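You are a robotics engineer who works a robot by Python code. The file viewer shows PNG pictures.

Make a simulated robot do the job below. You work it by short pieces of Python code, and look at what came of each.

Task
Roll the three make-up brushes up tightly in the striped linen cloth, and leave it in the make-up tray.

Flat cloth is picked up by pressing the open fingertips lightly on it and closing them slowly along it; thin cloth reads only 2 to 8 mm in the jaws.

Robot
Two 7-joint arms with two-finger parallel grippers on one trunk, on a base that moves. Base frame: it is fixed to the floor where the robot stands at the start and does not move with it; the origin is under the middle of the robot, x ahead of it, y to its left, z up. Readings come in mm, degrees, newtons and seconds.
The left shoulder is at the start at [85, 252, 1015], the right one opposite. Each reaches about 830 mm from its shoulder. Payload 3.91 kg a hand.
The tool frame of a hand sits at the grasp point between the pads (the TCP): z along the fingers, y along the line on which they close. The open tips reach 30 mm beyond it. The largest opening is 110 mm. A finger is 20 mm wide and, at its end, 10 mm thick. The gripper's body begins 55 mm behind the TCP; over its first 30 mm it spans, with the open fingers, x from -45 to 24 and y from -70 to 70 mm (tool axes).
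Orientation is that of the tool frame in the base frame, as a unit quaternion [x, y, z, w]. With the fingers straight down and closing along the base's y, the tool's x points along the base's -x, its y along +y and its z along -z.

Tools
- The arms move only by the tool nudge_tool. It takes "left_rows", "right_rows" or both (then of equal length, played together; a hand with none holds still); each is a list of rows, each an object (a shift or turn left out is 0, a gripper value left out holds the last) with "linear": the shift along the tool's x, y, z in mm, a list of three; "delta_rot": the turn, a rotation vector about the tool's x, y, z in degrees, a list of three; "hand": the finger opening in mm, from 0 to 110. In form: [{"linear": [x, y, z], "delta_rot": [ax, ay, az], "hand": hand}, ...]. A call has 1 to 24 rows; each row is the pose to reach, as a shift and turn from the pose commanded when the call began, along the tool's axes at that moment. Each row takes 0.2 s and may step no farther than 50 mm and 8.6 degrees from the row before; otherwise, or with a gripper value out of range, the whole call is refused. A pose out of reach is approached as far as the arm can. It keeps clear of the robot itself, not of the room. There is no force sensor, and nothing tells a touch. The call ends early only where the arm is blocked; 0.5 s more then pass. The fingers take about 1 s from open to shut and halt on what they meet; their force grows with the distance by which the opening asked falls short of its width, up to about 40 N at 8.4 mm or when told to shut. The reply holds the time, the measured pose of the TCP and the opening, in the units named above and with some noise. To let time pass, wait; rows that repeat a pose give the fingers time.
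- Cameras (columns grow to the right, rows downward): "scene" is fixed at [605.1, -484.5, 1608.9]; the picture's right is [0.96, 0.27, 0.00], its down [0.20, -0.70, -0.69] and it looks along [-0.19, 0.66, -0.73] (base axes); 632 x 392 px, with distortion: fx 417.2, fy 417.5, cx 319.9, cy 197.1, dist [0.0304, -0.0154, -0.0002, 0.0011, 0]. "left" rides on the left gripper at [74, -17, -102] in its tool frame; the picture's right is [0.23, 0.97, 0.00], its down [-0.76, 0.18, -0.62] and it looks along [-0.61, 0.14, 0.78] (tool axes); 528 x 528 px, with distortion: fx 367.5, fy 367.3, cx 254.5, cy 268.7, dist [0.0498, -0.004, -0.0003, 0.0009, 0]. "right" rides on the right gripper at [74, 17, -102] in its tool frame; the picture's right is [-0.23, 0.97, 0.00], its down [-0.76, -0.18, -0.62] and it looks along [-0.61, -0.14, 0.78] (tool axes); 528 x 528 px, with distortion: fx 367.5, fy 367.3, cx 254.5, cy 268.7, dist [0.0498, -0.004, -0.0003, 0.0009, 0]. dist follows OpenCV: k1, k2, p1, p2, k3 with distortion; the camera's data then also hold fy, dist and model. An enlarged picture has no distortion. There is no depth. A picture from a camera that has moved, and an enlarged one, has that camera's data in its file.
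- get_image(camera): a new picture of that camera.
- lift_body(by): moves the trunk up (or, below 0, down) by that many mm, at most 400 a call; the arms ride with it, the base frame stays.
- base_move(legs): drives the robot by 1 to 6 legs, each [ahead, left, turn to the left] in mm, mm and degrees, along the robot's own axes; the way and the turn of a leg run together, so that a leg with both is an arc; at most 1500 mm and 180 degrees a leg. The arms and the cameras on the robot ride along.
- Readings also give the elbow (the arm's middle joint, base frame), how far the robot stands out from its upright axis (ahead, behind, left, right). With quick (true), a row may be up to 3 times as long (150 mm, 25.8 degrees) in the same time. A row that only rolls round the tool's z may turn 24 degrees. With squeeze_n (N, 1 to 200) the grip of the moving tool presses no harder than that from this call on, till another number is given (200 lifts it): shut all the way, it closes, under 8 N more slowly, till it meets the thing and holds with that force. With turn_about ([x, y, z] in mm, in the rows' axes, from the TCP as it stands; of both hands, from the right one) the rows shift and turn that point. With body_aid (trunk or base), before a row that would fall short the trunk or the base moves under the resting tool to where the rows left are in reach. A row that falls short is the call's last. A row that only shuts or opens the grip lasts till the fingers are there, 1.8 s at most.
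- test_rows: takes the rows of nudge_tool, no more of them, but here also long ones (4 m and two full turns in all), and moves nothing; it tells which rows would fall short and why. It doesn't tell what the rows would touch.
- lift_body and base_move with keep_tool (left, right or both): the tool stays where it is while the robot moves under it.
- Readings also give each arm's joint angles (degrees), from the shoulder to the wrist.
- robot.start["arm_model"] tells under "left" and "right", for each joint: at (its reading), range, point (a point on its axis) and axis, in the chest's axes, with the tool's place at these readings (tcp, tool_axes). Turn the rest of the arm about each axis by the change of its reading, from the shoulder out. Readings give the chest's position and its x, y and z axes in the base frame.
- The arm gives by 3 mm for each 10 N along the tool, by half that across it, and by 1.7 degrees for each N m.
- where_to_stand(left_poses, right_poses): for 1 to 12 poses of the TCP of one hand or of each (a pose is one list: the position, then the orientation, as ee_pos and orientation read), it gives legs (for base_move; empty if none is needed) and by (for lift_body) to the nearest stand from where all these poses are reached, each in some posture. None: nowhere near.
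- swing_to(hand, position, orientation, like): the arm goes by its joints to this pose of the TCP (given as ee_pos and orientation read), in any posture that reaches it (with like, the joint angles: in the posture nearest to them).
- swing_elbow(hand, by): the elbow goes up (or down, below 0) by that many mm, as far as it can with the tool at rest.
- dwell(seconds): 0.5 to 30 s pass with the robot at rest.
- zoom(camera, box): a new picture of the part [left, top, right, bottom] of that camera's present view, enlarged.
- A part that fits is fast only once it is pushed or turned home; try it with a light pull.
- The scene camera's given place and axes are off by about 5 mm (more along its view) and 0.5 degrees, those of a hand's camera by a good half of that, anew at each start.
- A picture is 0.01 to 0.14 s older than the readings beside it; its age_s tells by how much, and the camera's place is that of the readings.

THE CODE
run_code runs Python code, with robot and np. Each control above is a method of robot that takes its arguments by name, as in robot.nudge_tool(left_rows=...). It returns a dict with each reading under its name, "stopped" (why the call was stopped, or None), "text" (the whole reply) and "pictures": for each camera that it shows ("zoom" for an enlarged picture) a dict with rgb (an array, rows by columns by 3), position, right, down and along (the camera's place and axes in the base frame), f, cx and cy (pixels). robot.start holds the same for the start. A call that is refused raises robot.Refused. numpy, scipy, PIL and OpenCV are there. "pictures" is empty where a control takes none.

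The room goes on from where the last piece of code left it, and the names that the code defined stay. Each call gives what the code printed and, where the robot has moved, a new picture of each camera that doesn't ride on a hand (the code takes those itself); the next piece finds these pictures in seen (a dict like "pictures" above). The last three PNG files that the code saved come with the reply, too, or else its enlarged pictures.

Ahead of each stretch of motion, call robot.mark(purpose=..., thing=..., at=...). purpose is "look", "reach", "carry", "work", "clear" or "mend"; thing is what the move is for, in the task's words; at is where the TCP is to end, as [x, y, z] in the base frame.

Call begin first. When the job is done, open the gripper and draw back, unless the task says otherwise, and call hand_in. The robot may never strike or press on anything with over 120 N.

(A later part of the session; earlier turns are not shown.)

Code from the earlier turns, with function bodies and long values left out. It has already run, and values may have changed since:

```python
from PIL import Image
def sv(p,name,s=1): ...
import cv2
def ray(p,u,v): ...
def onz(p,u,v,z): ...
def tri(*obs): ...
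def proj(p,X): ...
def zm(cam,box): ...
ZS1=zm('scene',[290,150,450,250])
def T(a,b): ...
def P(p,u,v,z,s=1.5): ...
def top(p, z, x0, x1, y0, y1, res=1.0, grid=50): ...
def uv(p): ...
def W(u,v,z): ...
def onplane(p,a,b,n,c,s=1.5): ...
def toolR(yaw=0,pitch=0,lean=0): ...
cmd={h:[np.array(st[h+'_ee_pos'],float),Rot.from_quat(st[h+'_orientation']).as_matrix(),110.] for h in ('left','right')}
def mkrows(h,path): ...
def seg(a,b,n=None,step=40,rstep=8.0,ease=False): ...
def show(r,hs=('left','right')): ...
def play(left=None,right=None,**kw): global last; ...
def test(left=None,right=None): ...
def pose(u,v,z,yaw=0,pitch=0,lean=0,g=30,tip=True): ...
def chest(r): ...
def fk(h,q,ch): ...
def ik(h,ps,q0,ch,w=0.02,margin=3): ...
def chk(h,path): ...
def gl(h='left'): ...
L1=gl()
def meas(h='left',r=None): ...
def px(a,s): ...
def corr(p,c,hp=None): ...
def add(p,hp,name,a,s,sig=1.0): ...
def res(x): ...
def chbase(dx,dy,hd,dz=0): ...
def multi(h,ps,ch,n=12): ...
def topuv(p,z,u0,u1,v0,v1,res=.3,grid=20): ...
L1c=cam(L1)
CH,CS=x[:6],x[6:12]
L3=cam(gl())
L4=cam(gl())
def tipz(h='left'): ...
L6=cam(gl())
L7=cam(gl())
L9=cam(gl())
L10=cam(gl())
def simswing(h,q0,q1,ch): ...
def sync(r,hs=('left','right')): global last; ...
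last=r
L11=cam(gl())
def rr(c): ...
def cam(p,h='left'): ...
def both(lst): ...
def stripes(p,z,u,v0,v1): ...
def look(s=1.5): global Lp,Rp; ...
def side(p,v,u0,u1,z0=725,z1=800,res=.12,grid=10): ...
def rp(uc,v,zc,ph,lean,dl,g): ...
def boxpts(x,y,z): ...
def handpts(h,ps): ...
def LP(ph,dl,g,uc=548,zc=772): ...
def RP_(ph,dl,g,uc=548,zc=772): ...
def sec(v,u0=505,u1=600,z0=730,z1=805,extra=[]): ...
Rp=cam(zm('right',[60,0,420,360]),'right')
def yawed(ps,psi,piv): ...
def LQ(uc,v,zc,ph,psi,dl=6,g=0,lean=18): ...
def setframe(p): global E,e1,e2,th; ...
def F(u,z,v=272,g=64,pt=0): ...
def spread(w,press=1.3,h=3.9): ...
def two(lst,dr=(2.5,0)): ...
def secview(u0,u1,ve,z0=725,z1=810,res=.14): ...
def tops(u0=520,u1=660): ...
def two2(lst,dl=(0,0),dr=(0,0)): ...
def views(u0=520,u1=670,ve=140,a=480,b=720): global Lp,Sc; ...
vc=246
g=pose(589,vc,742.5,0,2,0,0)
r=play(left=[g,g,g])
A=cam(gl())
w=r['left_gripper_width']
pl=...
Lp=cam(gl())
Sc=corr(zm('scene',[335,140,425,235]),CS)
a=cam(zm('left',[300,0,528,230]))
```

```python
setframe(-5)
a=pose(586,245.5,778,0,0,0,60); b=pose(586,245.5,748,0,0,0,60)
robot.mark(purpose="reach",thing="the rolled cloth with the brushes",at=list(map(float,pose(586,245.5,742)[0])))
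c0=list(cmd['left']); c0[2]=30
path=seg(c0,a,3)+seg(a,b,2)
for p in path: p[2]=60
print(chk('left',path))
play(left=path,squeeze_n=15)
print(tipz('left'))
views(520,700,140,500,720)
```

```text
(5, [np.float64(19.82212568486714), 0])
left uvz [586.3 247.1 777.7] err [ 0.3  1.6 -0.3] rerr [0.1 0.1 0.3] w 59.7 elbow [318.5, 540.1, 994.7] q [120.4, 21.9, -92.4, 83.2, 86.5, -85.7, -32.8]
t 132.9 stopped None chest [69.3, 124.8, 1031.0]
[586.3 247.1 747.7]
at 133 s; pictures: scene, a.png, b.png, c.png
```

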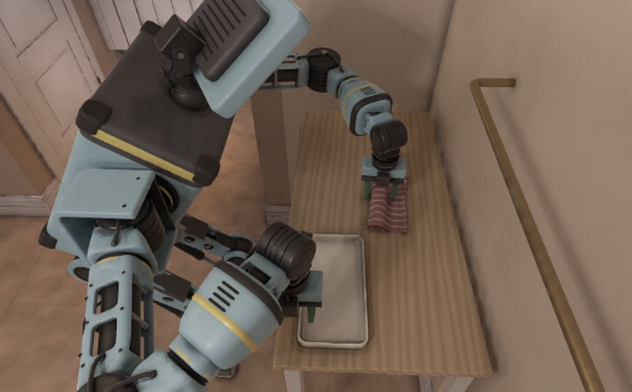

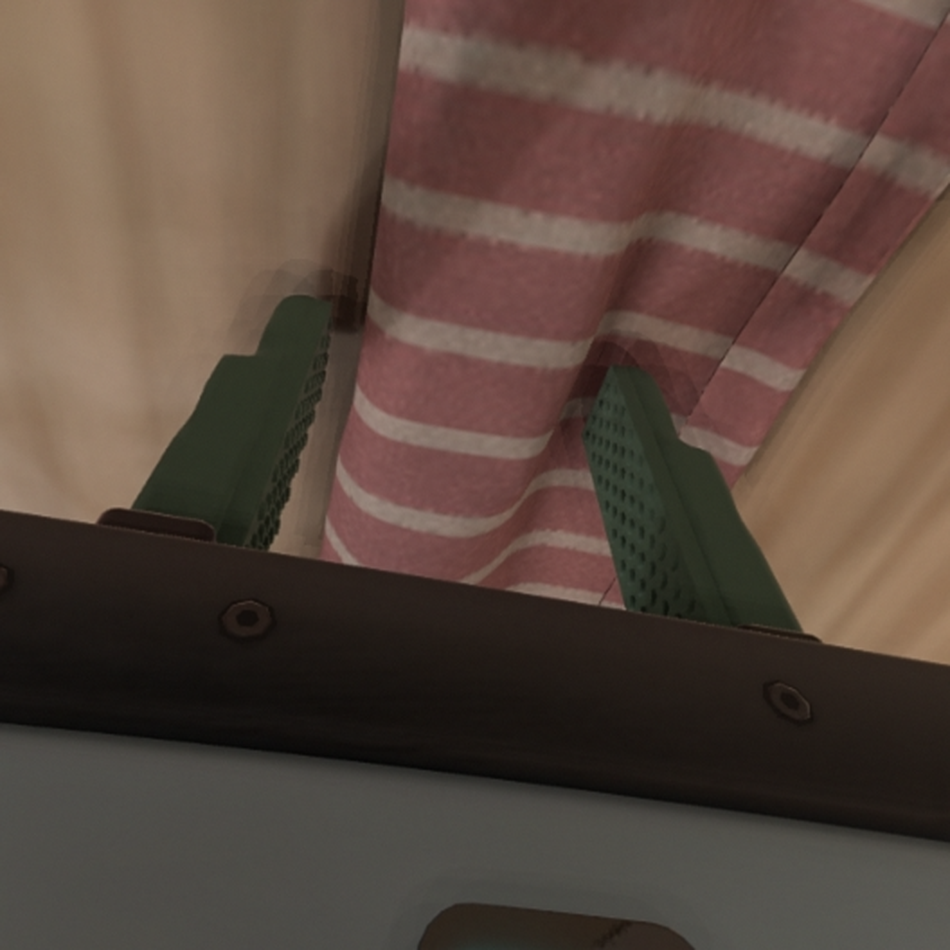

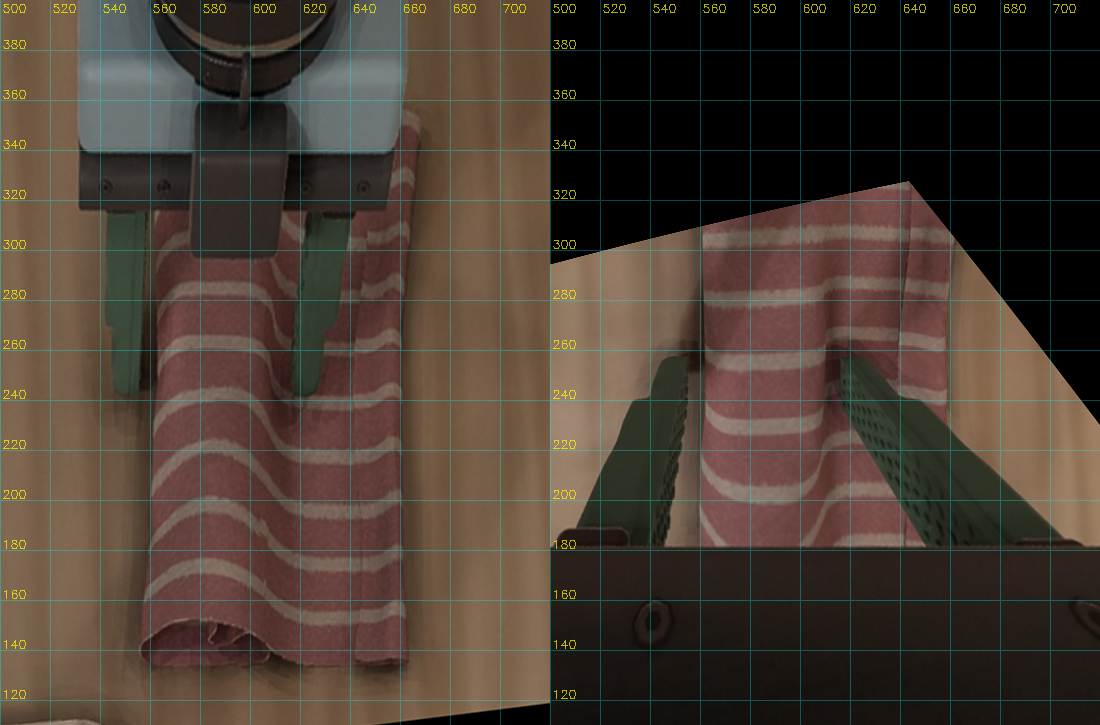

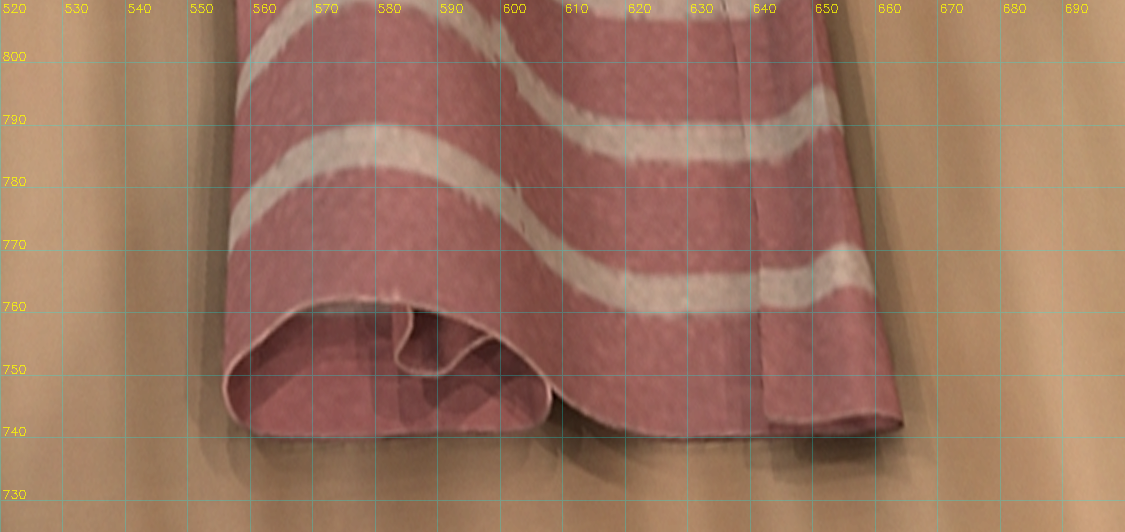

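```python
robot.mark(purpose="reach",thing="the rolled cloth with the brushes",at=list(map(float,pose(586,245.5,742)[0])))
play(left=[pose(586,245.5,742.0,g=58),pose(586,245.5,742.0,g=58),pose(586,245.5,742.0,g=0)],squeeze_n=6)
print(tipz('left'))
views(520,700,140,500,720)
```

```text
left uvz [584.8 247.4 771.3] err [-1.2  1.9 -0.7] rerr [0.1 0.1 0.3] w 33.3 elbow [317.9, 540.1, 990.1] q [119.8, 22.0, -92.5, 83.2, 85.9, -85.2, -32.8]
t 135.7 stopped None chest [69.2, 124.7, 1031.0]
[584.8 247.4 741.3]
at 136 s; pictures: scene, a.png, b.png, c.png
```

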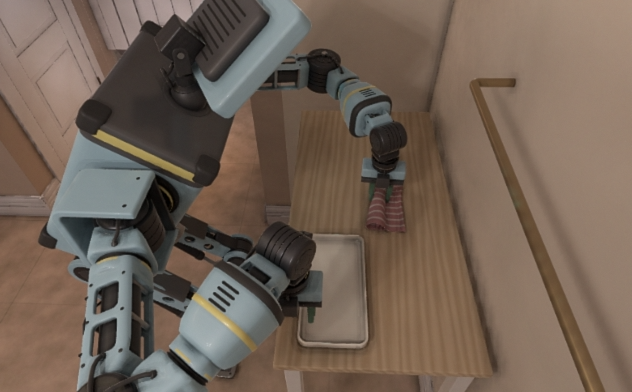

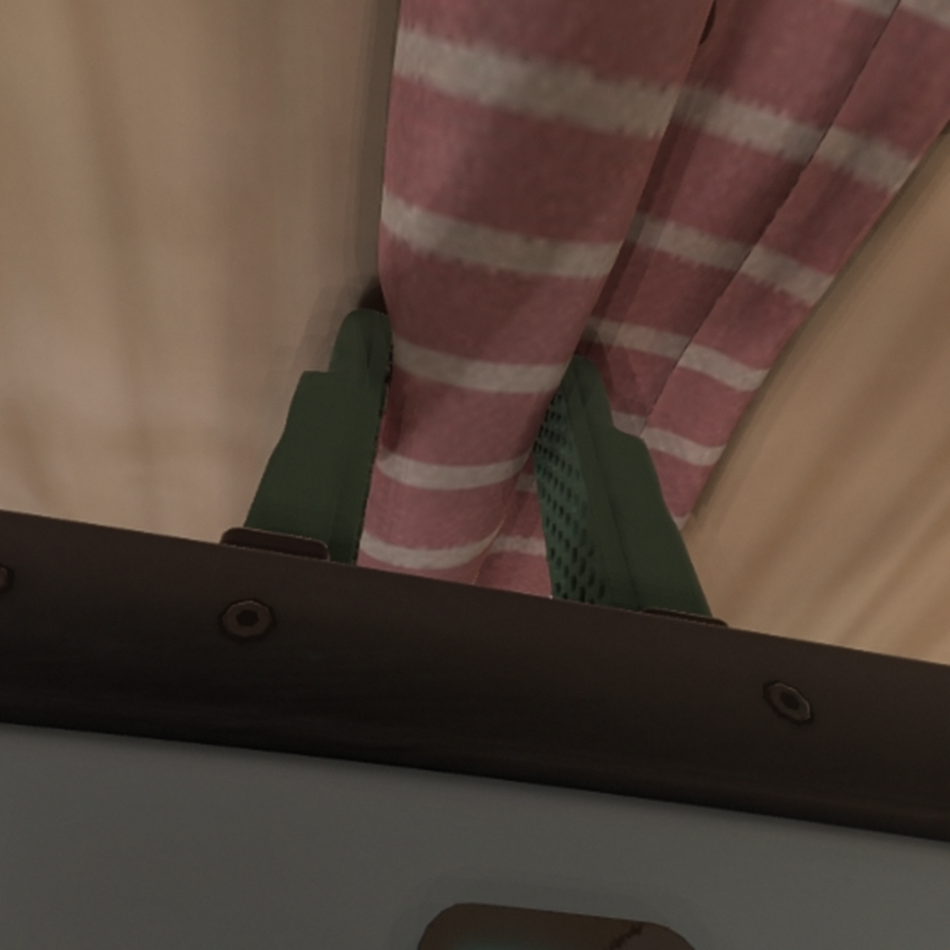

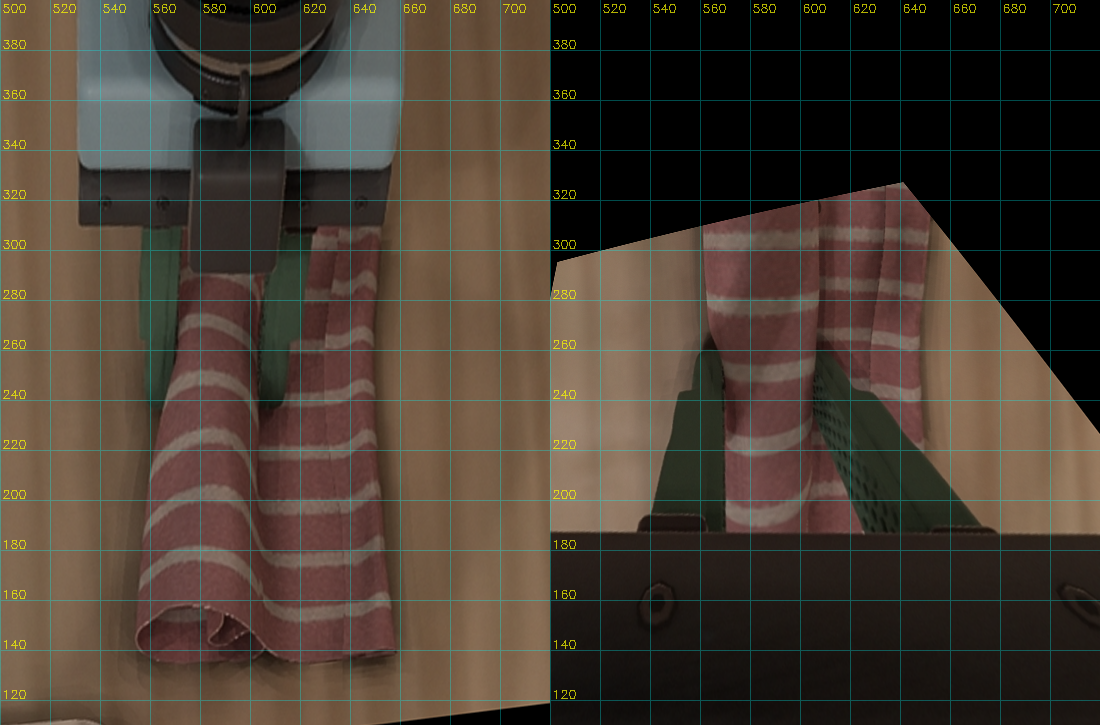

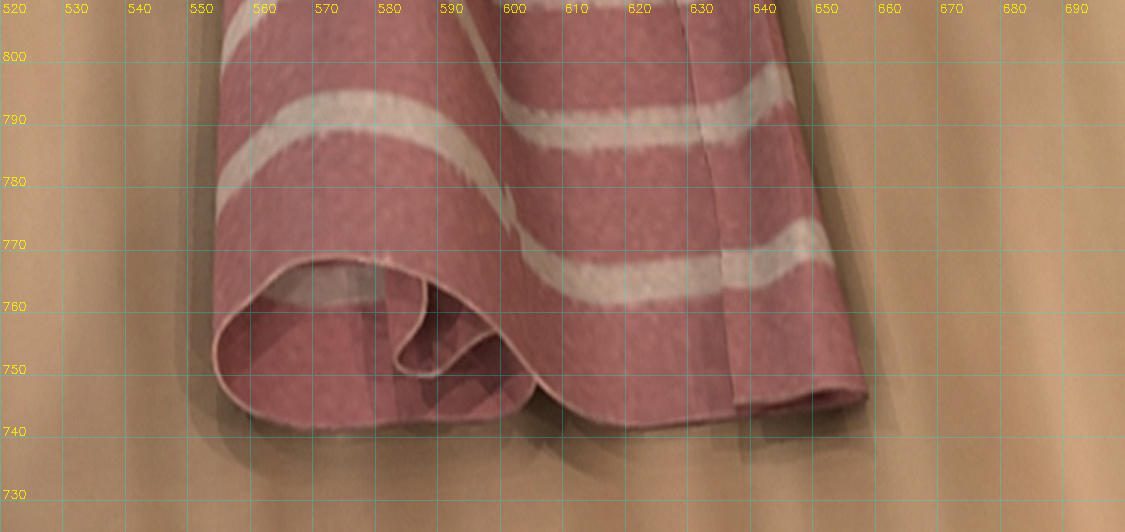

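```python
for i in range(3):
    r=robot.get_image(camera='left')
    print(r.get('t'),r.get('left_gripper_width'))
print(r['text'][:600])
```

```text
None None
None None
None None
taken
at 136 s; pictures: none, as the robot has not moved
```

```python
robot.mark(purpose="carry",thing="the rolled cloth with the brushes",at=list(map(float,pose(586,245.5,830)[0])))
play(left=[pose(586,245.5,z,g=0) for z in (743,746,751,758,766)],squeeze_n=6)
print(tipz('left'))
views(520,700,140,500,720)
```

```text
left uvz [585.1 247.8 795.6] err [-0.9  2.3 -0.4] rerr [ 0.1 -0.1  0.1] w 16.5 elbow [319.4, 541.2, 997.1] q [121.5, 22.3, -91.1, 84.1, 87.1, -87.4, -32.4]
t 137.3 stopped None chest [69.3, 124.9, 1031.0]
[585.1 247.9 765.6]
at 138 s; pictures: scene, a.png, b.png, c.png
```

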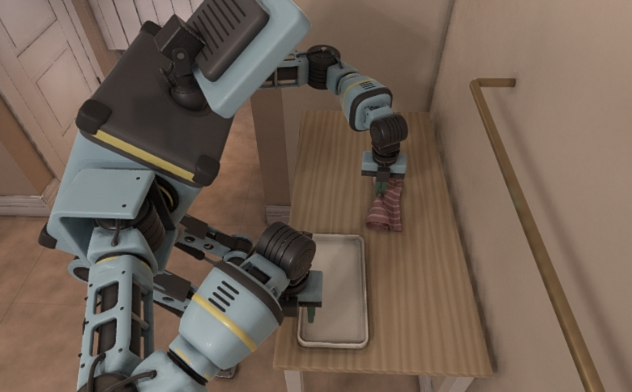

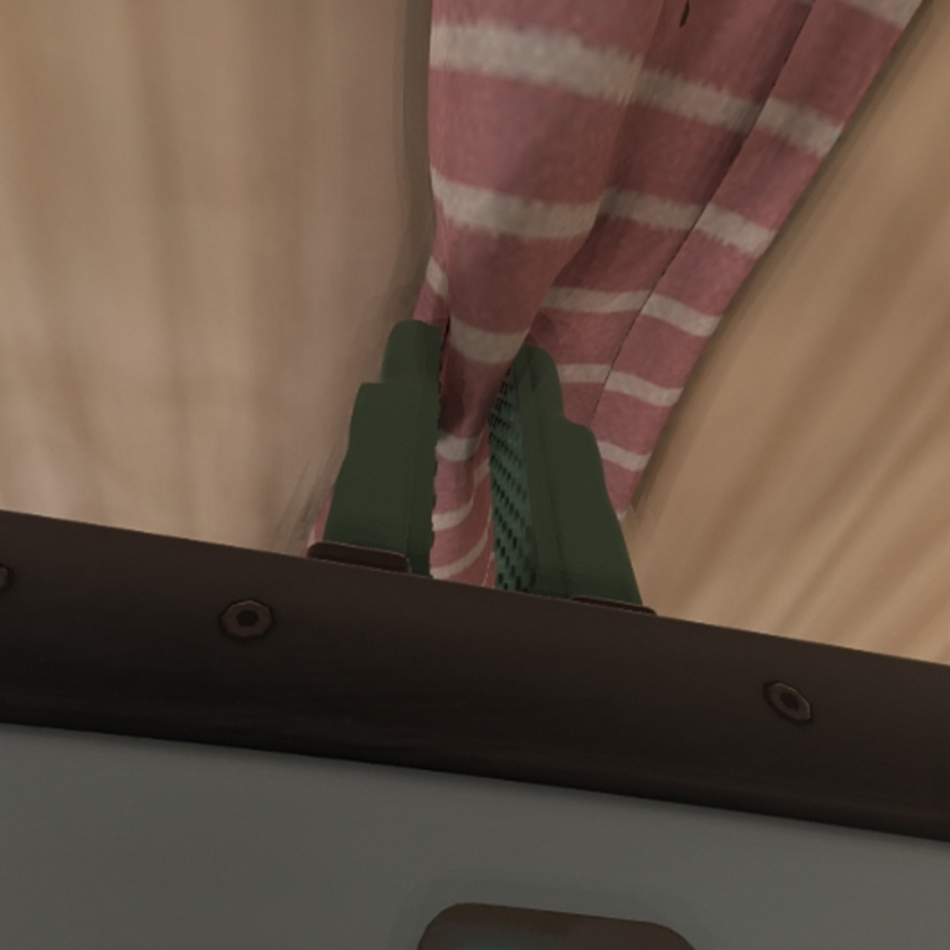

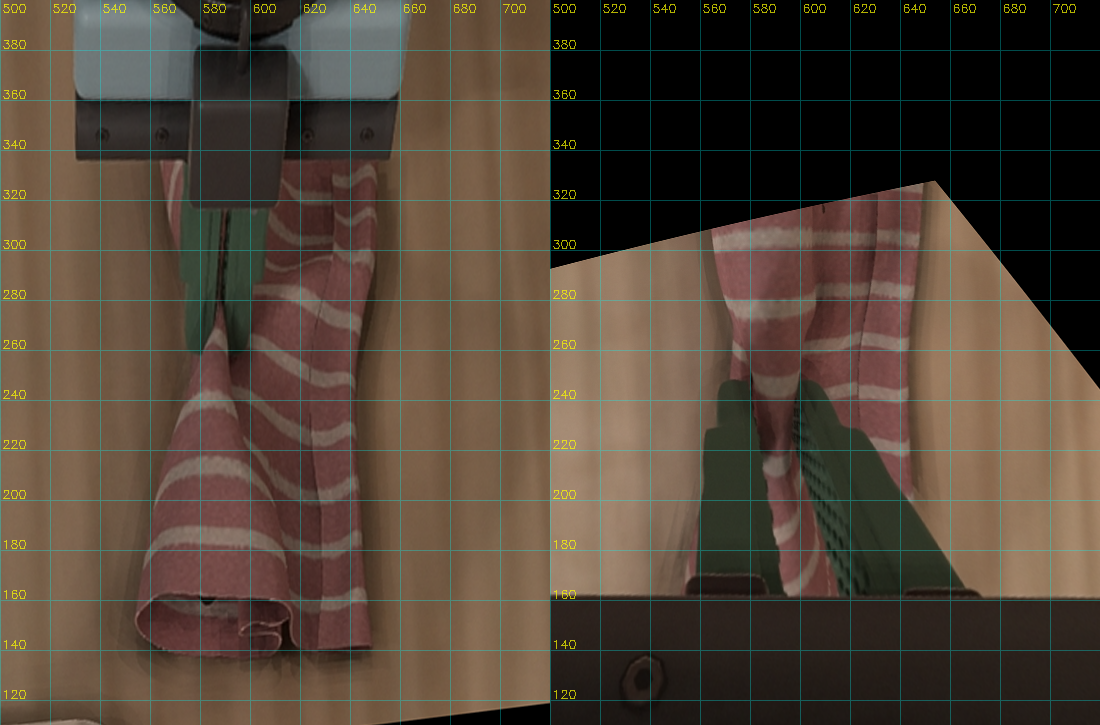

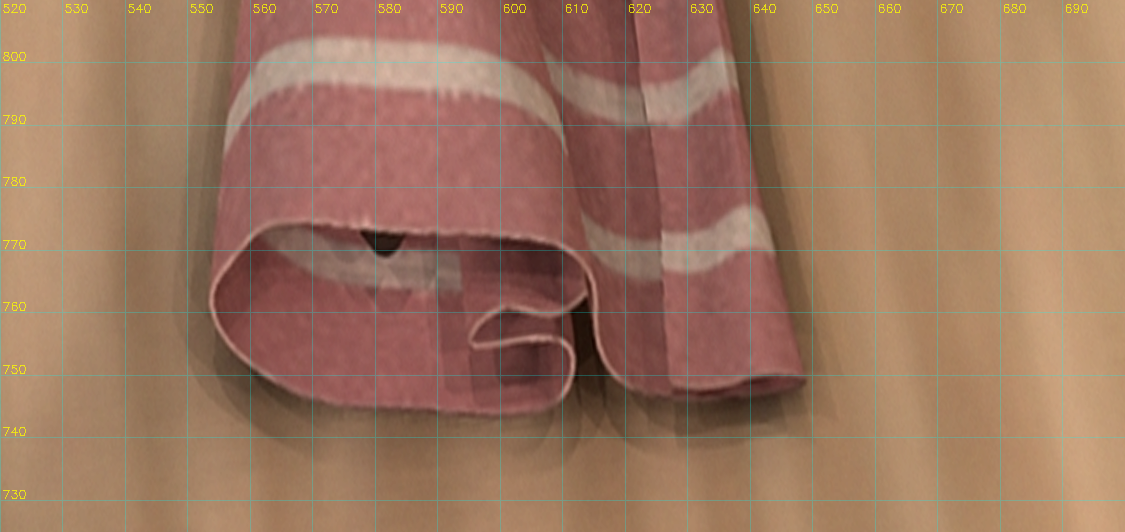

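```python
p=zm('scene',[350,170,420,240]); im=Image.fromarray(np.clip(p['rgb'].astype(float)*1.4,0,255).astype(np.uint8)); im=im.resize((1000,int(1000*im.height/im.width)),Image.LANCZOS); im.save('a.png')
p=zm('left',[180,0,480,300]); im=Image.fromarray(np.clip(p['rgb'].astype(float)*1.5,0,255).astype(np.uint8)); im=im.resize((1000,int(1000*im.height/im.width)),Image.LANCZOS); im.save('b.png')
sv(gl('right'),'c.png',1.5)
```

```text
at 138 s; pictures: a.png, b.png, c.png
```

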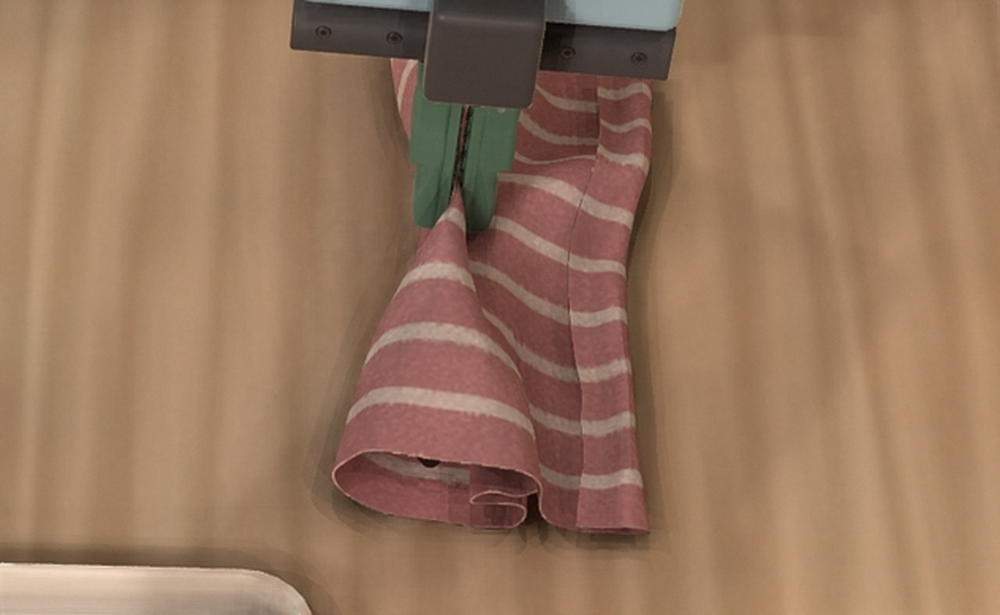

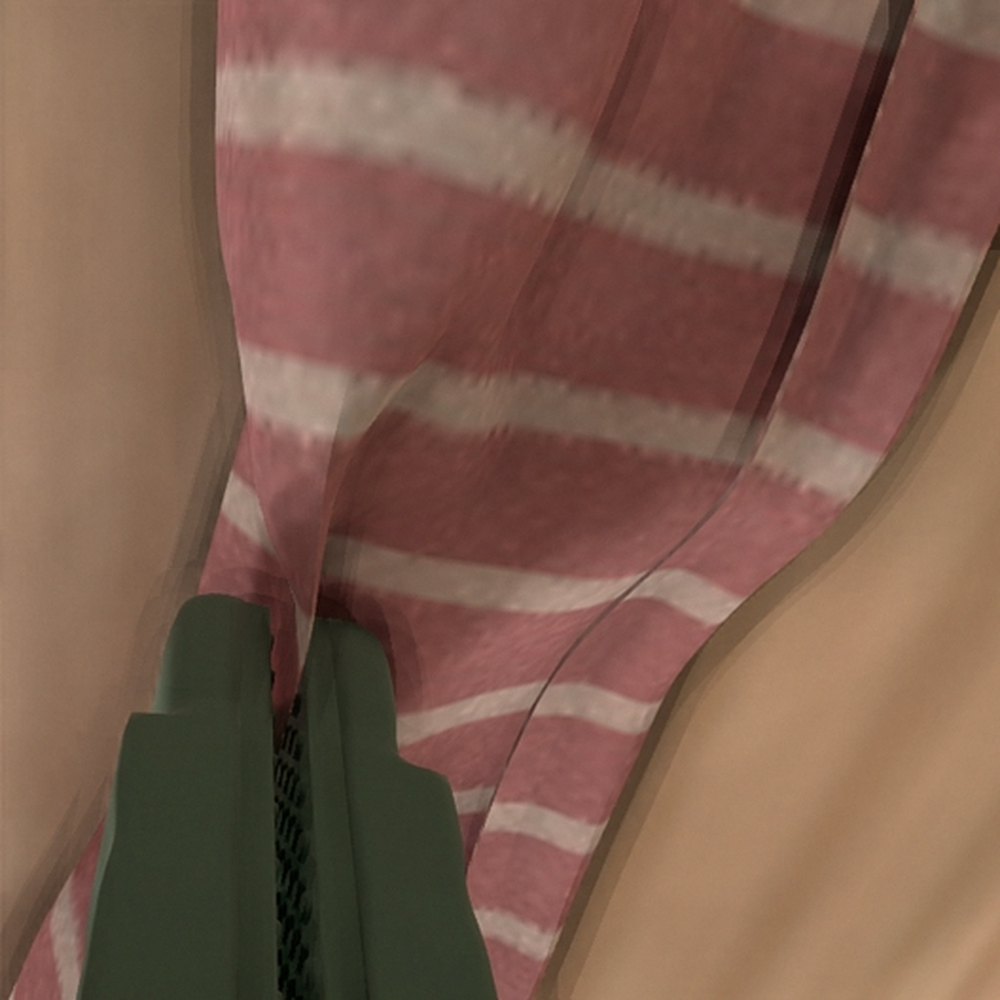

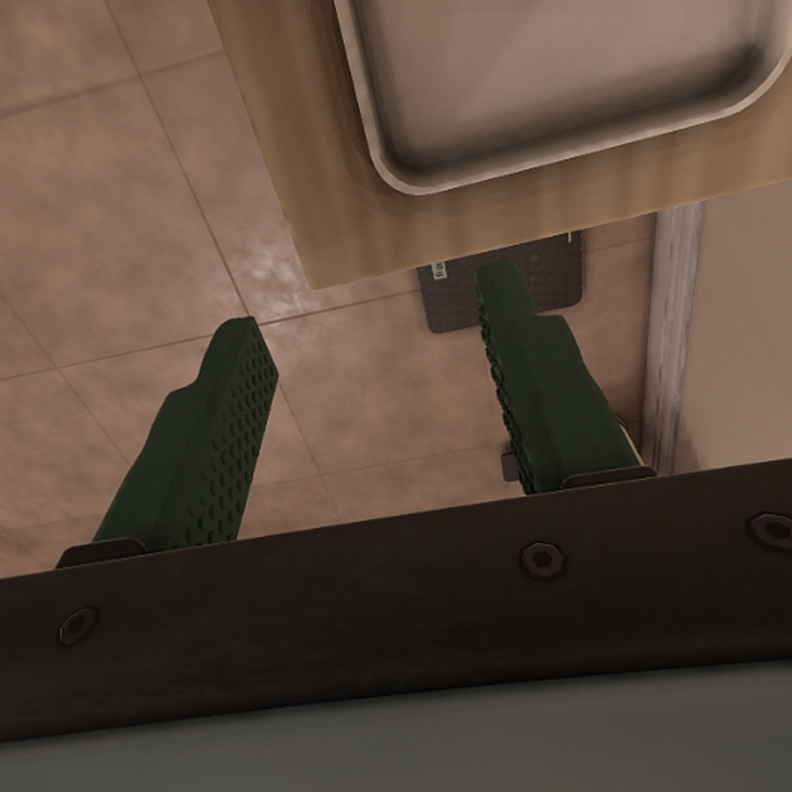

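```python
names=[k for k,v in list(globals().items()) if isinstance(v,dict) and 'rgb' in v]
for k in names:
    v=globals()[k]; print(k,v['rgb'].shape,np.round(v['position']),round(float(v['f'])),end=' | ')
import os
print([ (f,os.path.getmtime(f)) for f in os.listdir('.')])
```

```text
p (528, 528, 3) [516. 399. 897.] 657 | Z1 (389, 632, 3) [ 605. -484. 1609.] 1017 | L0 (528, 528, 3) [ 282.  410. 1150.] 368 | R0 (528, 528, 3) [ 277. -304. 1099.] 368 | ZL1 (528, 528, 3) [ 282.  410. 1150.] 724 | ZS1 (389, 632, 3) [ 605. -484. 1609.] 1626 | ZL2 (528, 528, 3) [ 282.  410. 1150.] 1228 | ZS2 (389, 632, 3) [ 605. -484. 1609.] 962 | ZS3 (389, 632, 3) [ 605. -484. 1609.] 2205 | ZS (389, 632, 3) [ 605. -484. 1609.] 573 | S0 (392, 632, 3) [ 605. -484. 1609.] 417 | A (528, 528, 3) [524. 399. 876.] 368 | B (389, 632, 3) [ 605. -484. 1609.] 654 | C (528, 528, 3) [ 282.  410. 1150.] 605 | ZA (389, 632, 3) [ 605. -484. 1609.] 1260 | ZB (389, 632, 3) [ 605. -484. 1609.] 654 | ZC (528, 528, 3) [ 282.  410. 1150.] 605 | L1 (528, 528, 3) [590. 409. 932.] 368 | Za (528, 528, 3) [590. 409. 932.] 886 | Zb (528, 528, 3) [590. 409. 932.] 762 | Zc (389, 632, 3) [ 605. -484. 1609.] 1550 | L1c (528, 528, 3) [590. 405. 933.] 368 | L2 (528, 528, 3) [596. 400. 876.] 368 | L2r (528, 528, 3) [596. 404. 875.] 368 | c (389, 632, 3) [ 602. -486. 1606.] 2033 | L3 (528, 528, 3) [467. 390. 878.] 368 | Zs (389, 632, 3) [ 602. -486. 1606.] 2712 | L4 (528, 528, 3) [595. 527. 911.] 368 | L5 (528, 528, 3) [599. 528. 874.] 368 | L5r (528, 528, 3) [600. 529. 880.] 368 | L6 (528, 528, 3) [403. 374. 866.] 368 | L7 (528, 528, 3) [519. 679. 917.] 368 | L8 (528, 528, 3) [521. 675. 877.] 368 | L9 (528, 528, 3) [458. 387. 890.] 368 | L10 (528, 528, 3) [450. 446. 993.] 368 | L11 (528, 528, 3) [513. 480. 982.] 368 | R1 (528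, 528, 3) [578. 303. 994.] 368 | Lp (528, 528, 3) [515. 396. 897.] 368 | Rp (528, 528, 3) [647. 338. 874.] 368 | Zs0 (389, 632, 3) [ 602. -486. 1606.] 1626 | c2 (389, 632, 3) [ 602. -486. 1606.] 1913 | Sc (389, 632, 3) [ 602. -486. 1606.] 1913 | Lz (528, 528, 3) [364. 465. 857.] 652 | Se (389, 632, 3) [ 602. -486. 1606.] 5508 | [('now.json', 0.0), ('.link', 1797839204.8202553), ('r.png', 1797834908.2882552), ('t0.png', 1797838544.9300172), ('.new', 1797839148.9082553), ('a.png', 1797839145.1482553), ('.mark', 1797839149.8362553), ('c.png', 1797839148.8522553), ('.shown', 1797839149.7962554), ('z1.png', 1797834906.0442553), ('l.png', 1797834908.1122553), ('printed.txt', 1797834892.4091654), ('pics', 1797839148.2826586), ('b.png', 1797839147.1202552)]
at 138 s; pictures: none, as the robot has not moved
```

```python
def br(p,g=1.3): return np.clip(p['rgb'].astype(float)*g,0,255).astype(np.uint8)
Image.fromarray(np.vstack([np.hstack([br(L1),br(L3),br(L4)]),np.hstack([br(L6),br(L7),br(L9)])])).save('a.png')
Image.fromarray(np.hstack([topuv(L10,748,360,680,110,400,.45,20),topuv(L11,748,360,680,110,400,.45,20)])).save('b.png')
Image.fromarray(np.hstack([topuv(L1c,745,560,800,150,560,.45,20),topuv(corr(ZS1,CS),745,360,800,100,510,.45,20)])).save('c.png')
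```

```text
code15:8: RuntimeWarning: overflow encountered in cast
  q=proj(p,X).reshape(U.shape+(2,)).astype(np.float32)
at 138 s; pictures: a.png, b.png, c.png
```

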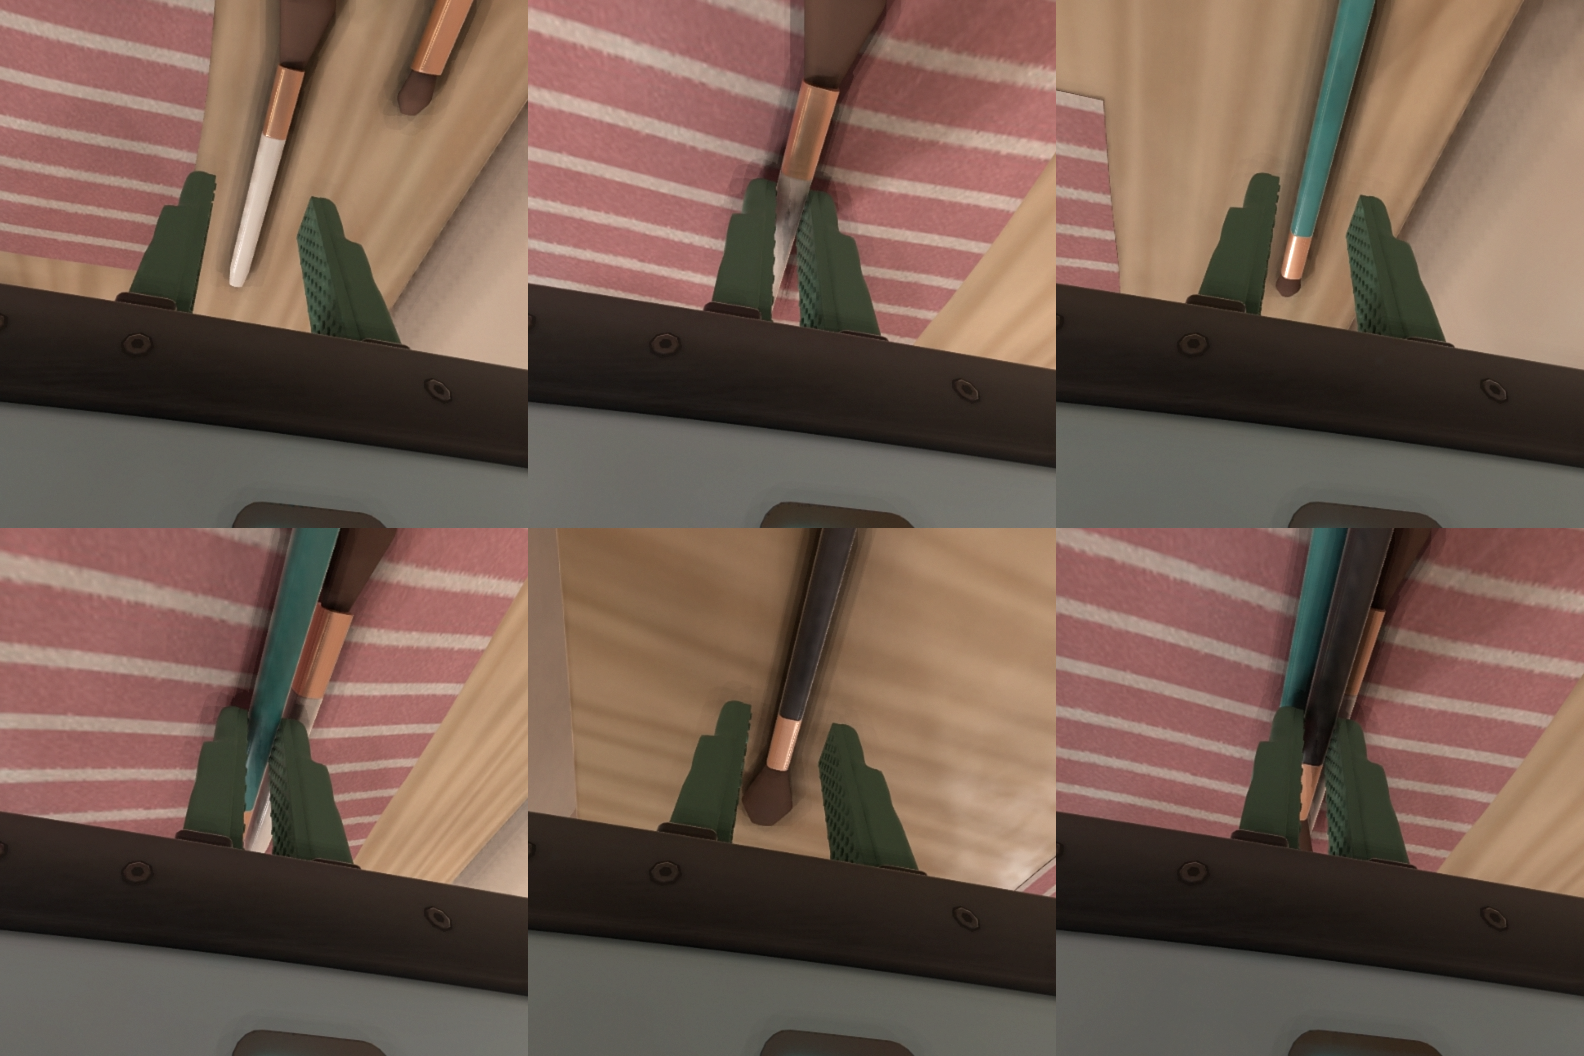

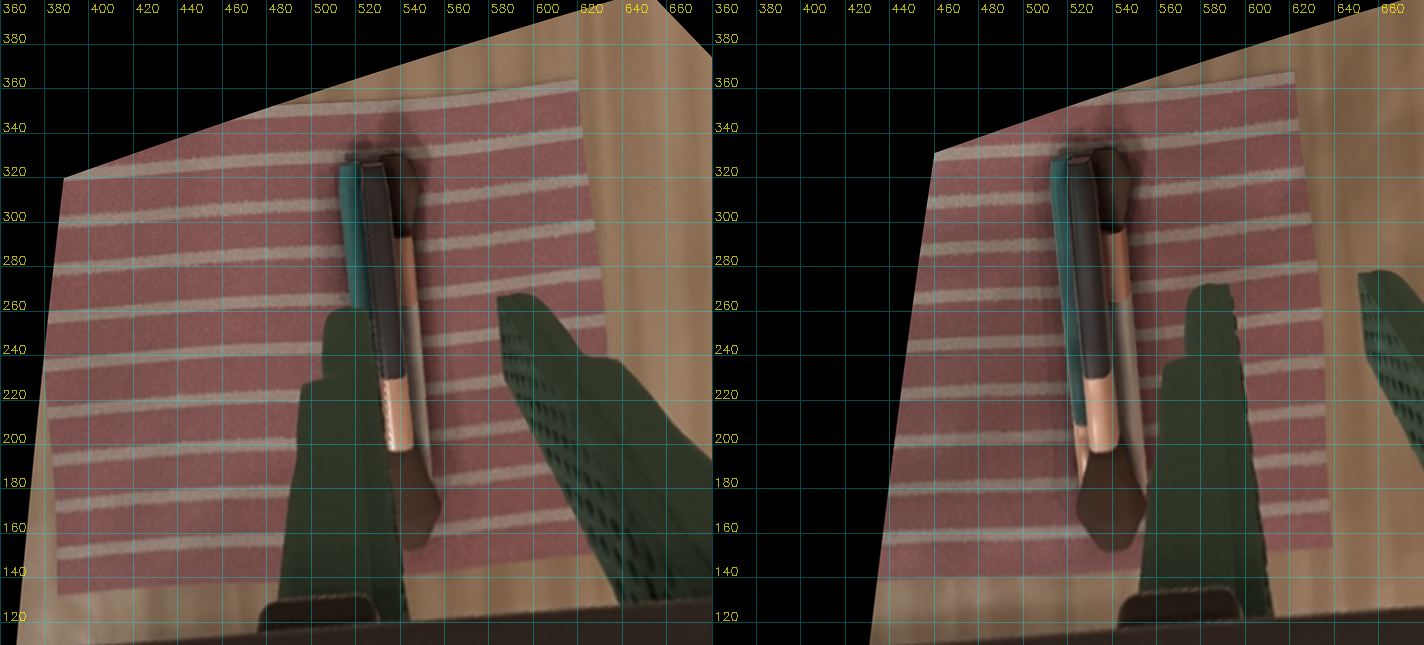

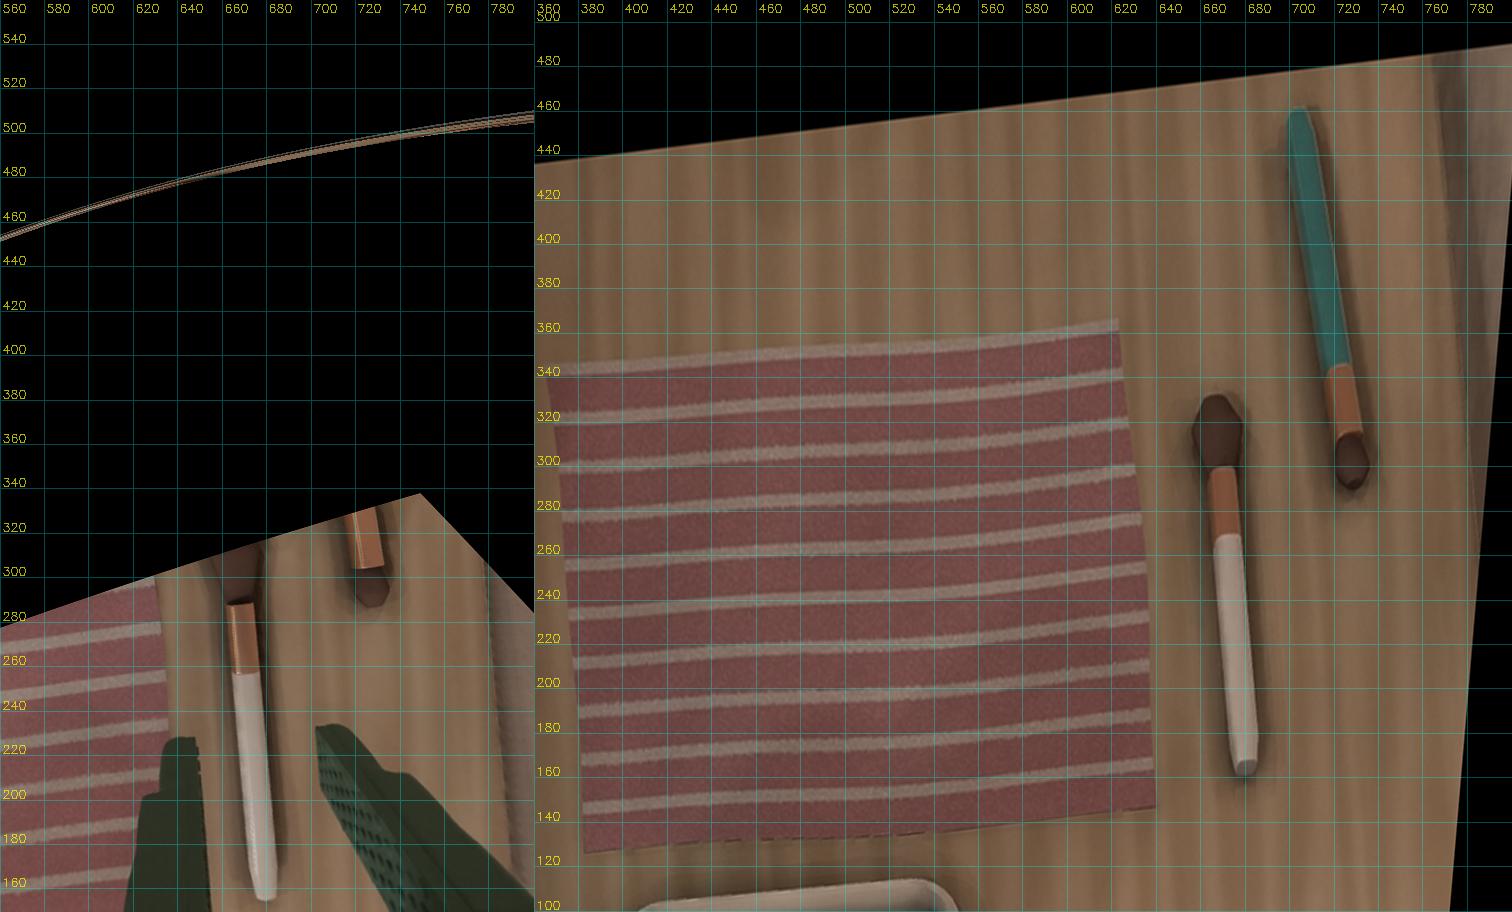

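```python
robot.mark(purpose="mend",thing="the rolled cloth: set the pinched fold down and let go",at=list(map(float,pose(590,245.5,761)[0])))
play(left=[pose(586,245.5,763,g=0),pose(587,245.5,761,g=8),pose(588,245.5,760,g=20),pose(589,245.5,760,g=34),pose(590,245.5,761,g=46)],squeeze_n=15)
print(tipz('left'))
views(520,700,140,500,720)
```

```text
left uvz [588.  247.4 789.1] err [-2.   1.9 -1.9] rerr [ 0.1 -0.1  0.1] w 46.7 elbow [319.2, 539.8, 996.6] q [120.9, 21.9, -91.2, 82.9, 86.6, -87.0, -33.2]
t 139.8 stopped None chest [69.4, 124.9, 1031.0]
[588.  247.5 759.1]
at 140 s; pictures: scene, a.png, b.png, c.png
```

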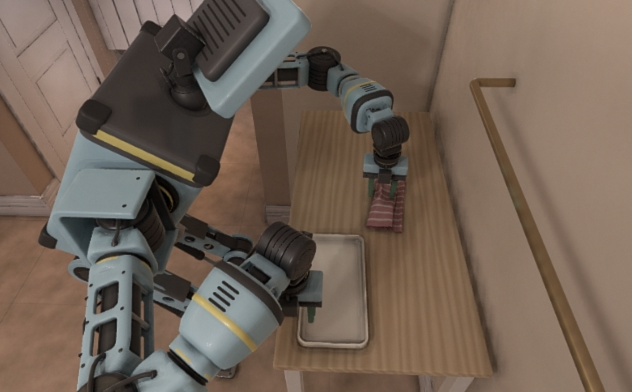

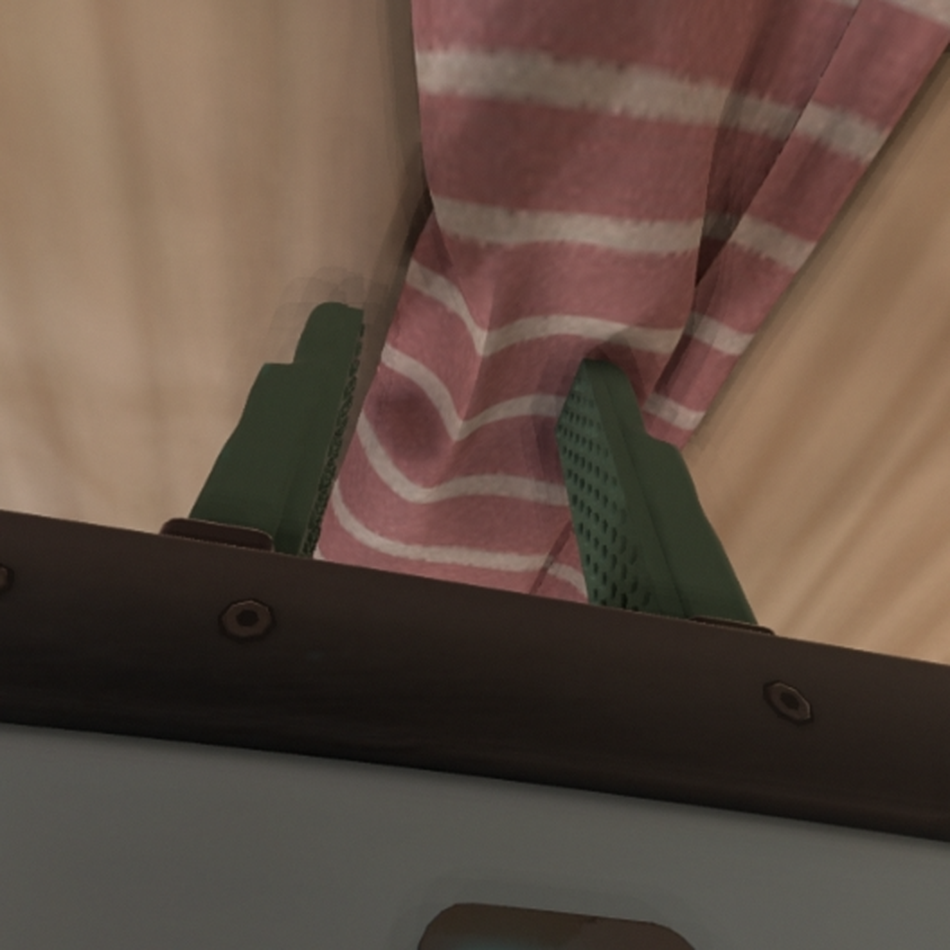

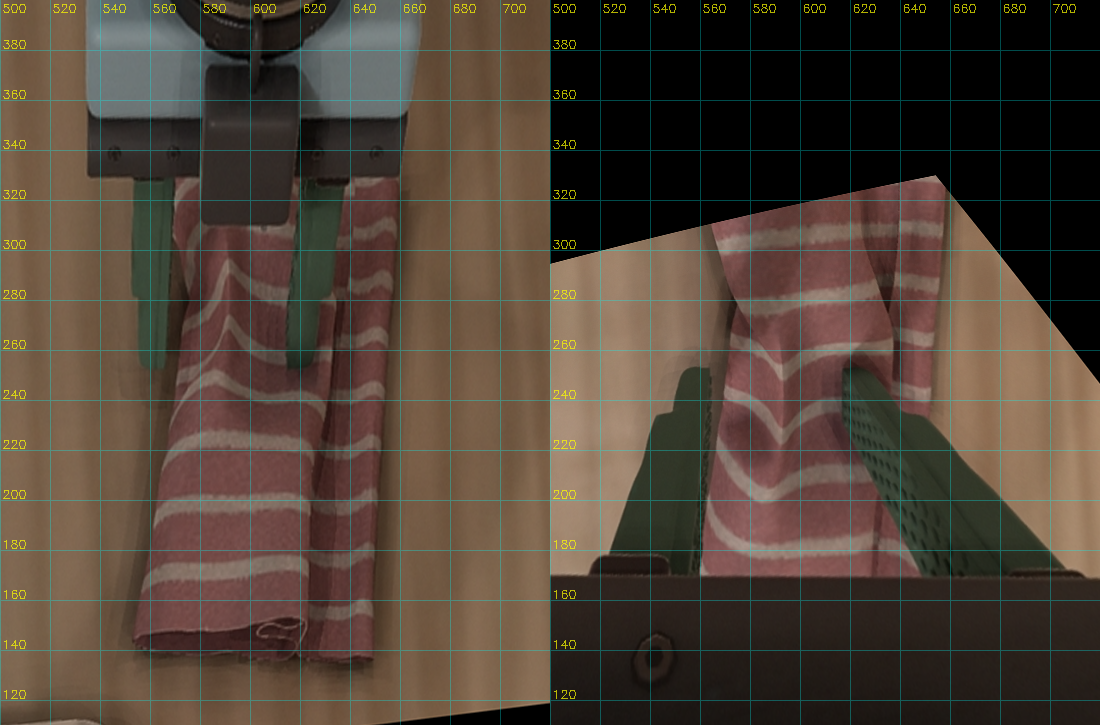

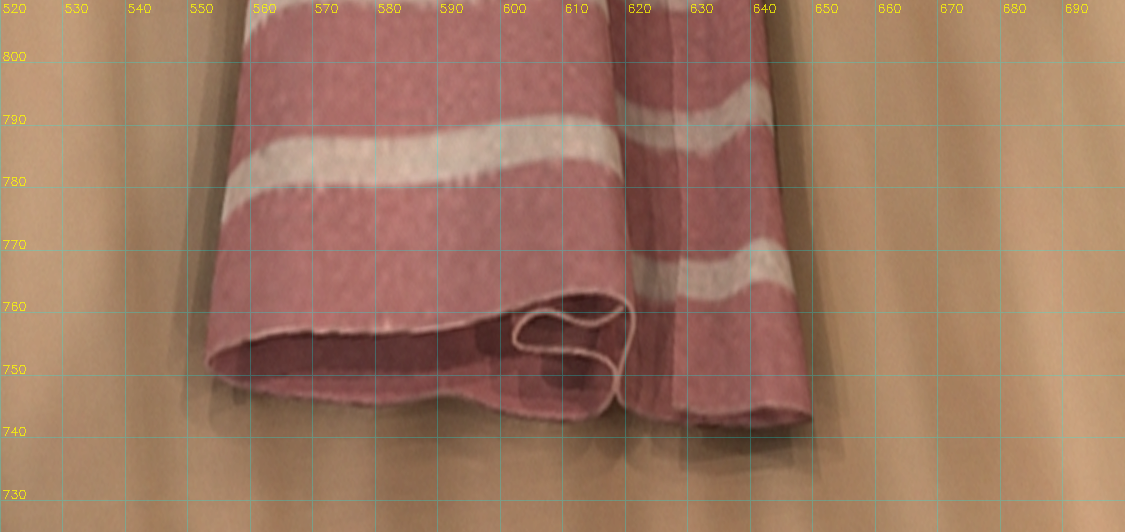

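```python
print(uv(cmd['right'][0]), uv(cmd['left'][0]))
aL=list(cmd['left']); aR=list(cmd['right'])
L1_=pose(590,247,790,g=46); L2_=pose(647,318,790,g=32); L3_=pose(647,318,772,g=32)
R1_=pose(600,130,830,g=36); R2_=pose(637,168,790,g=32); R3_=pose(637,168,772,g=32)
pr=seg(aR,R1_,10)+seg(R1_,R2_,2)+seg(R2_,R3_,1)
pl=seg(aL,L1_,2)+seg(L1_,L2_,5,ease=True)+[L2_]*5+seg(L2_,L3_,1)
print(len(pl),len(pr),chk('left',pl),chk('right',pr))
test(left=pl,right=pr)
```

```text
[ 423.9 -198.8  895. ] [590.  245.5 791. ]
13 13 (13, [np.float64(26.950633387733173), 0]) (13, [np.float64(37.46150739287589), np.float64(0.5000000000000009)])
every row is in reach
at 140 s; pictures: scene
```

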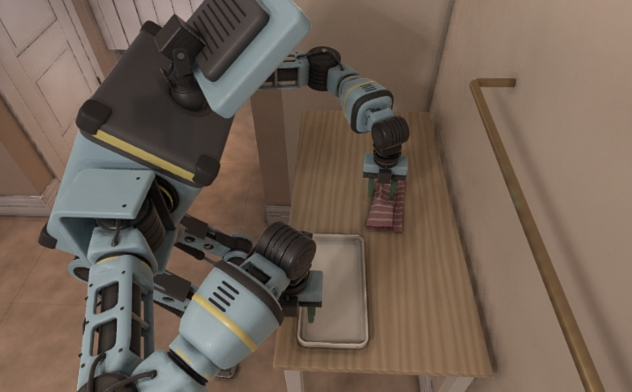

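```python
pl=seg(aL,L1_,3)+seg(L1_,L2_,8,ease=True)+seg(L2_,L3_,2)
robot.mark(purpose="mend",thing="the cloth's tail edge, to re-wrap it tightly",at=list(map(float,L3_[0])))
play(left=pl,right=pr,squeeze_n=20)
print(tipz('left'),tipz('right'))
def both(u0,u1,z=745,res=.3):
    global Lp,Rp,Sc
    Lp=cam(gl('left'),'left');Rp=cam(gl('right'),'right')
    Image.fromarray(np.hstack([cv2.resize(br(Lp),None,fx=1.5,fy=1.5,interpolation=cv2.INTER_CUBIC),cv2.resize(br(Rp),None,fx=1.5,fy=1.5,interpolation=cv2.INTER_CUBIC)])).save('a.png')
    Image.fromarray(np.hstack([topuv(Lp,z,u0,u1,120,390,res,20),topuv(Rp,z,u0,u1,120,390,res,20)])).save('b.png')
both(520,700)
Image.fromarray(secview(520,700,140,res=.16)).save('c.png')
```

```text
left uvz [646.7 318.9 800.1] err [-0.3  0.9 -1.9] rerr [0.  0.2 0.1] w 32.3 elbow [317.0, 542.6, 1000.0] q [121.5, 23.1, -89.6, 67.5, 87.7, -88.2, -49.9]
right uvz [638.9 168.7 802.9] err [1.9 0.7 0.9] rerr [ 0.1 -0.2 -0.2] w 32.2 elbow [459.3, -12.2, 995.6] q [120.3, -0.4, -86.6, 53.8, -95.8, 90.0, -31.3]
t 143.0 stopped None chest [68.3, 126.8, 1030.4]
[646.6 318.9 770.1] [639.1 168.8 772.9]
at 143 s; pictures: scene, a.png, b.png, c.png
```

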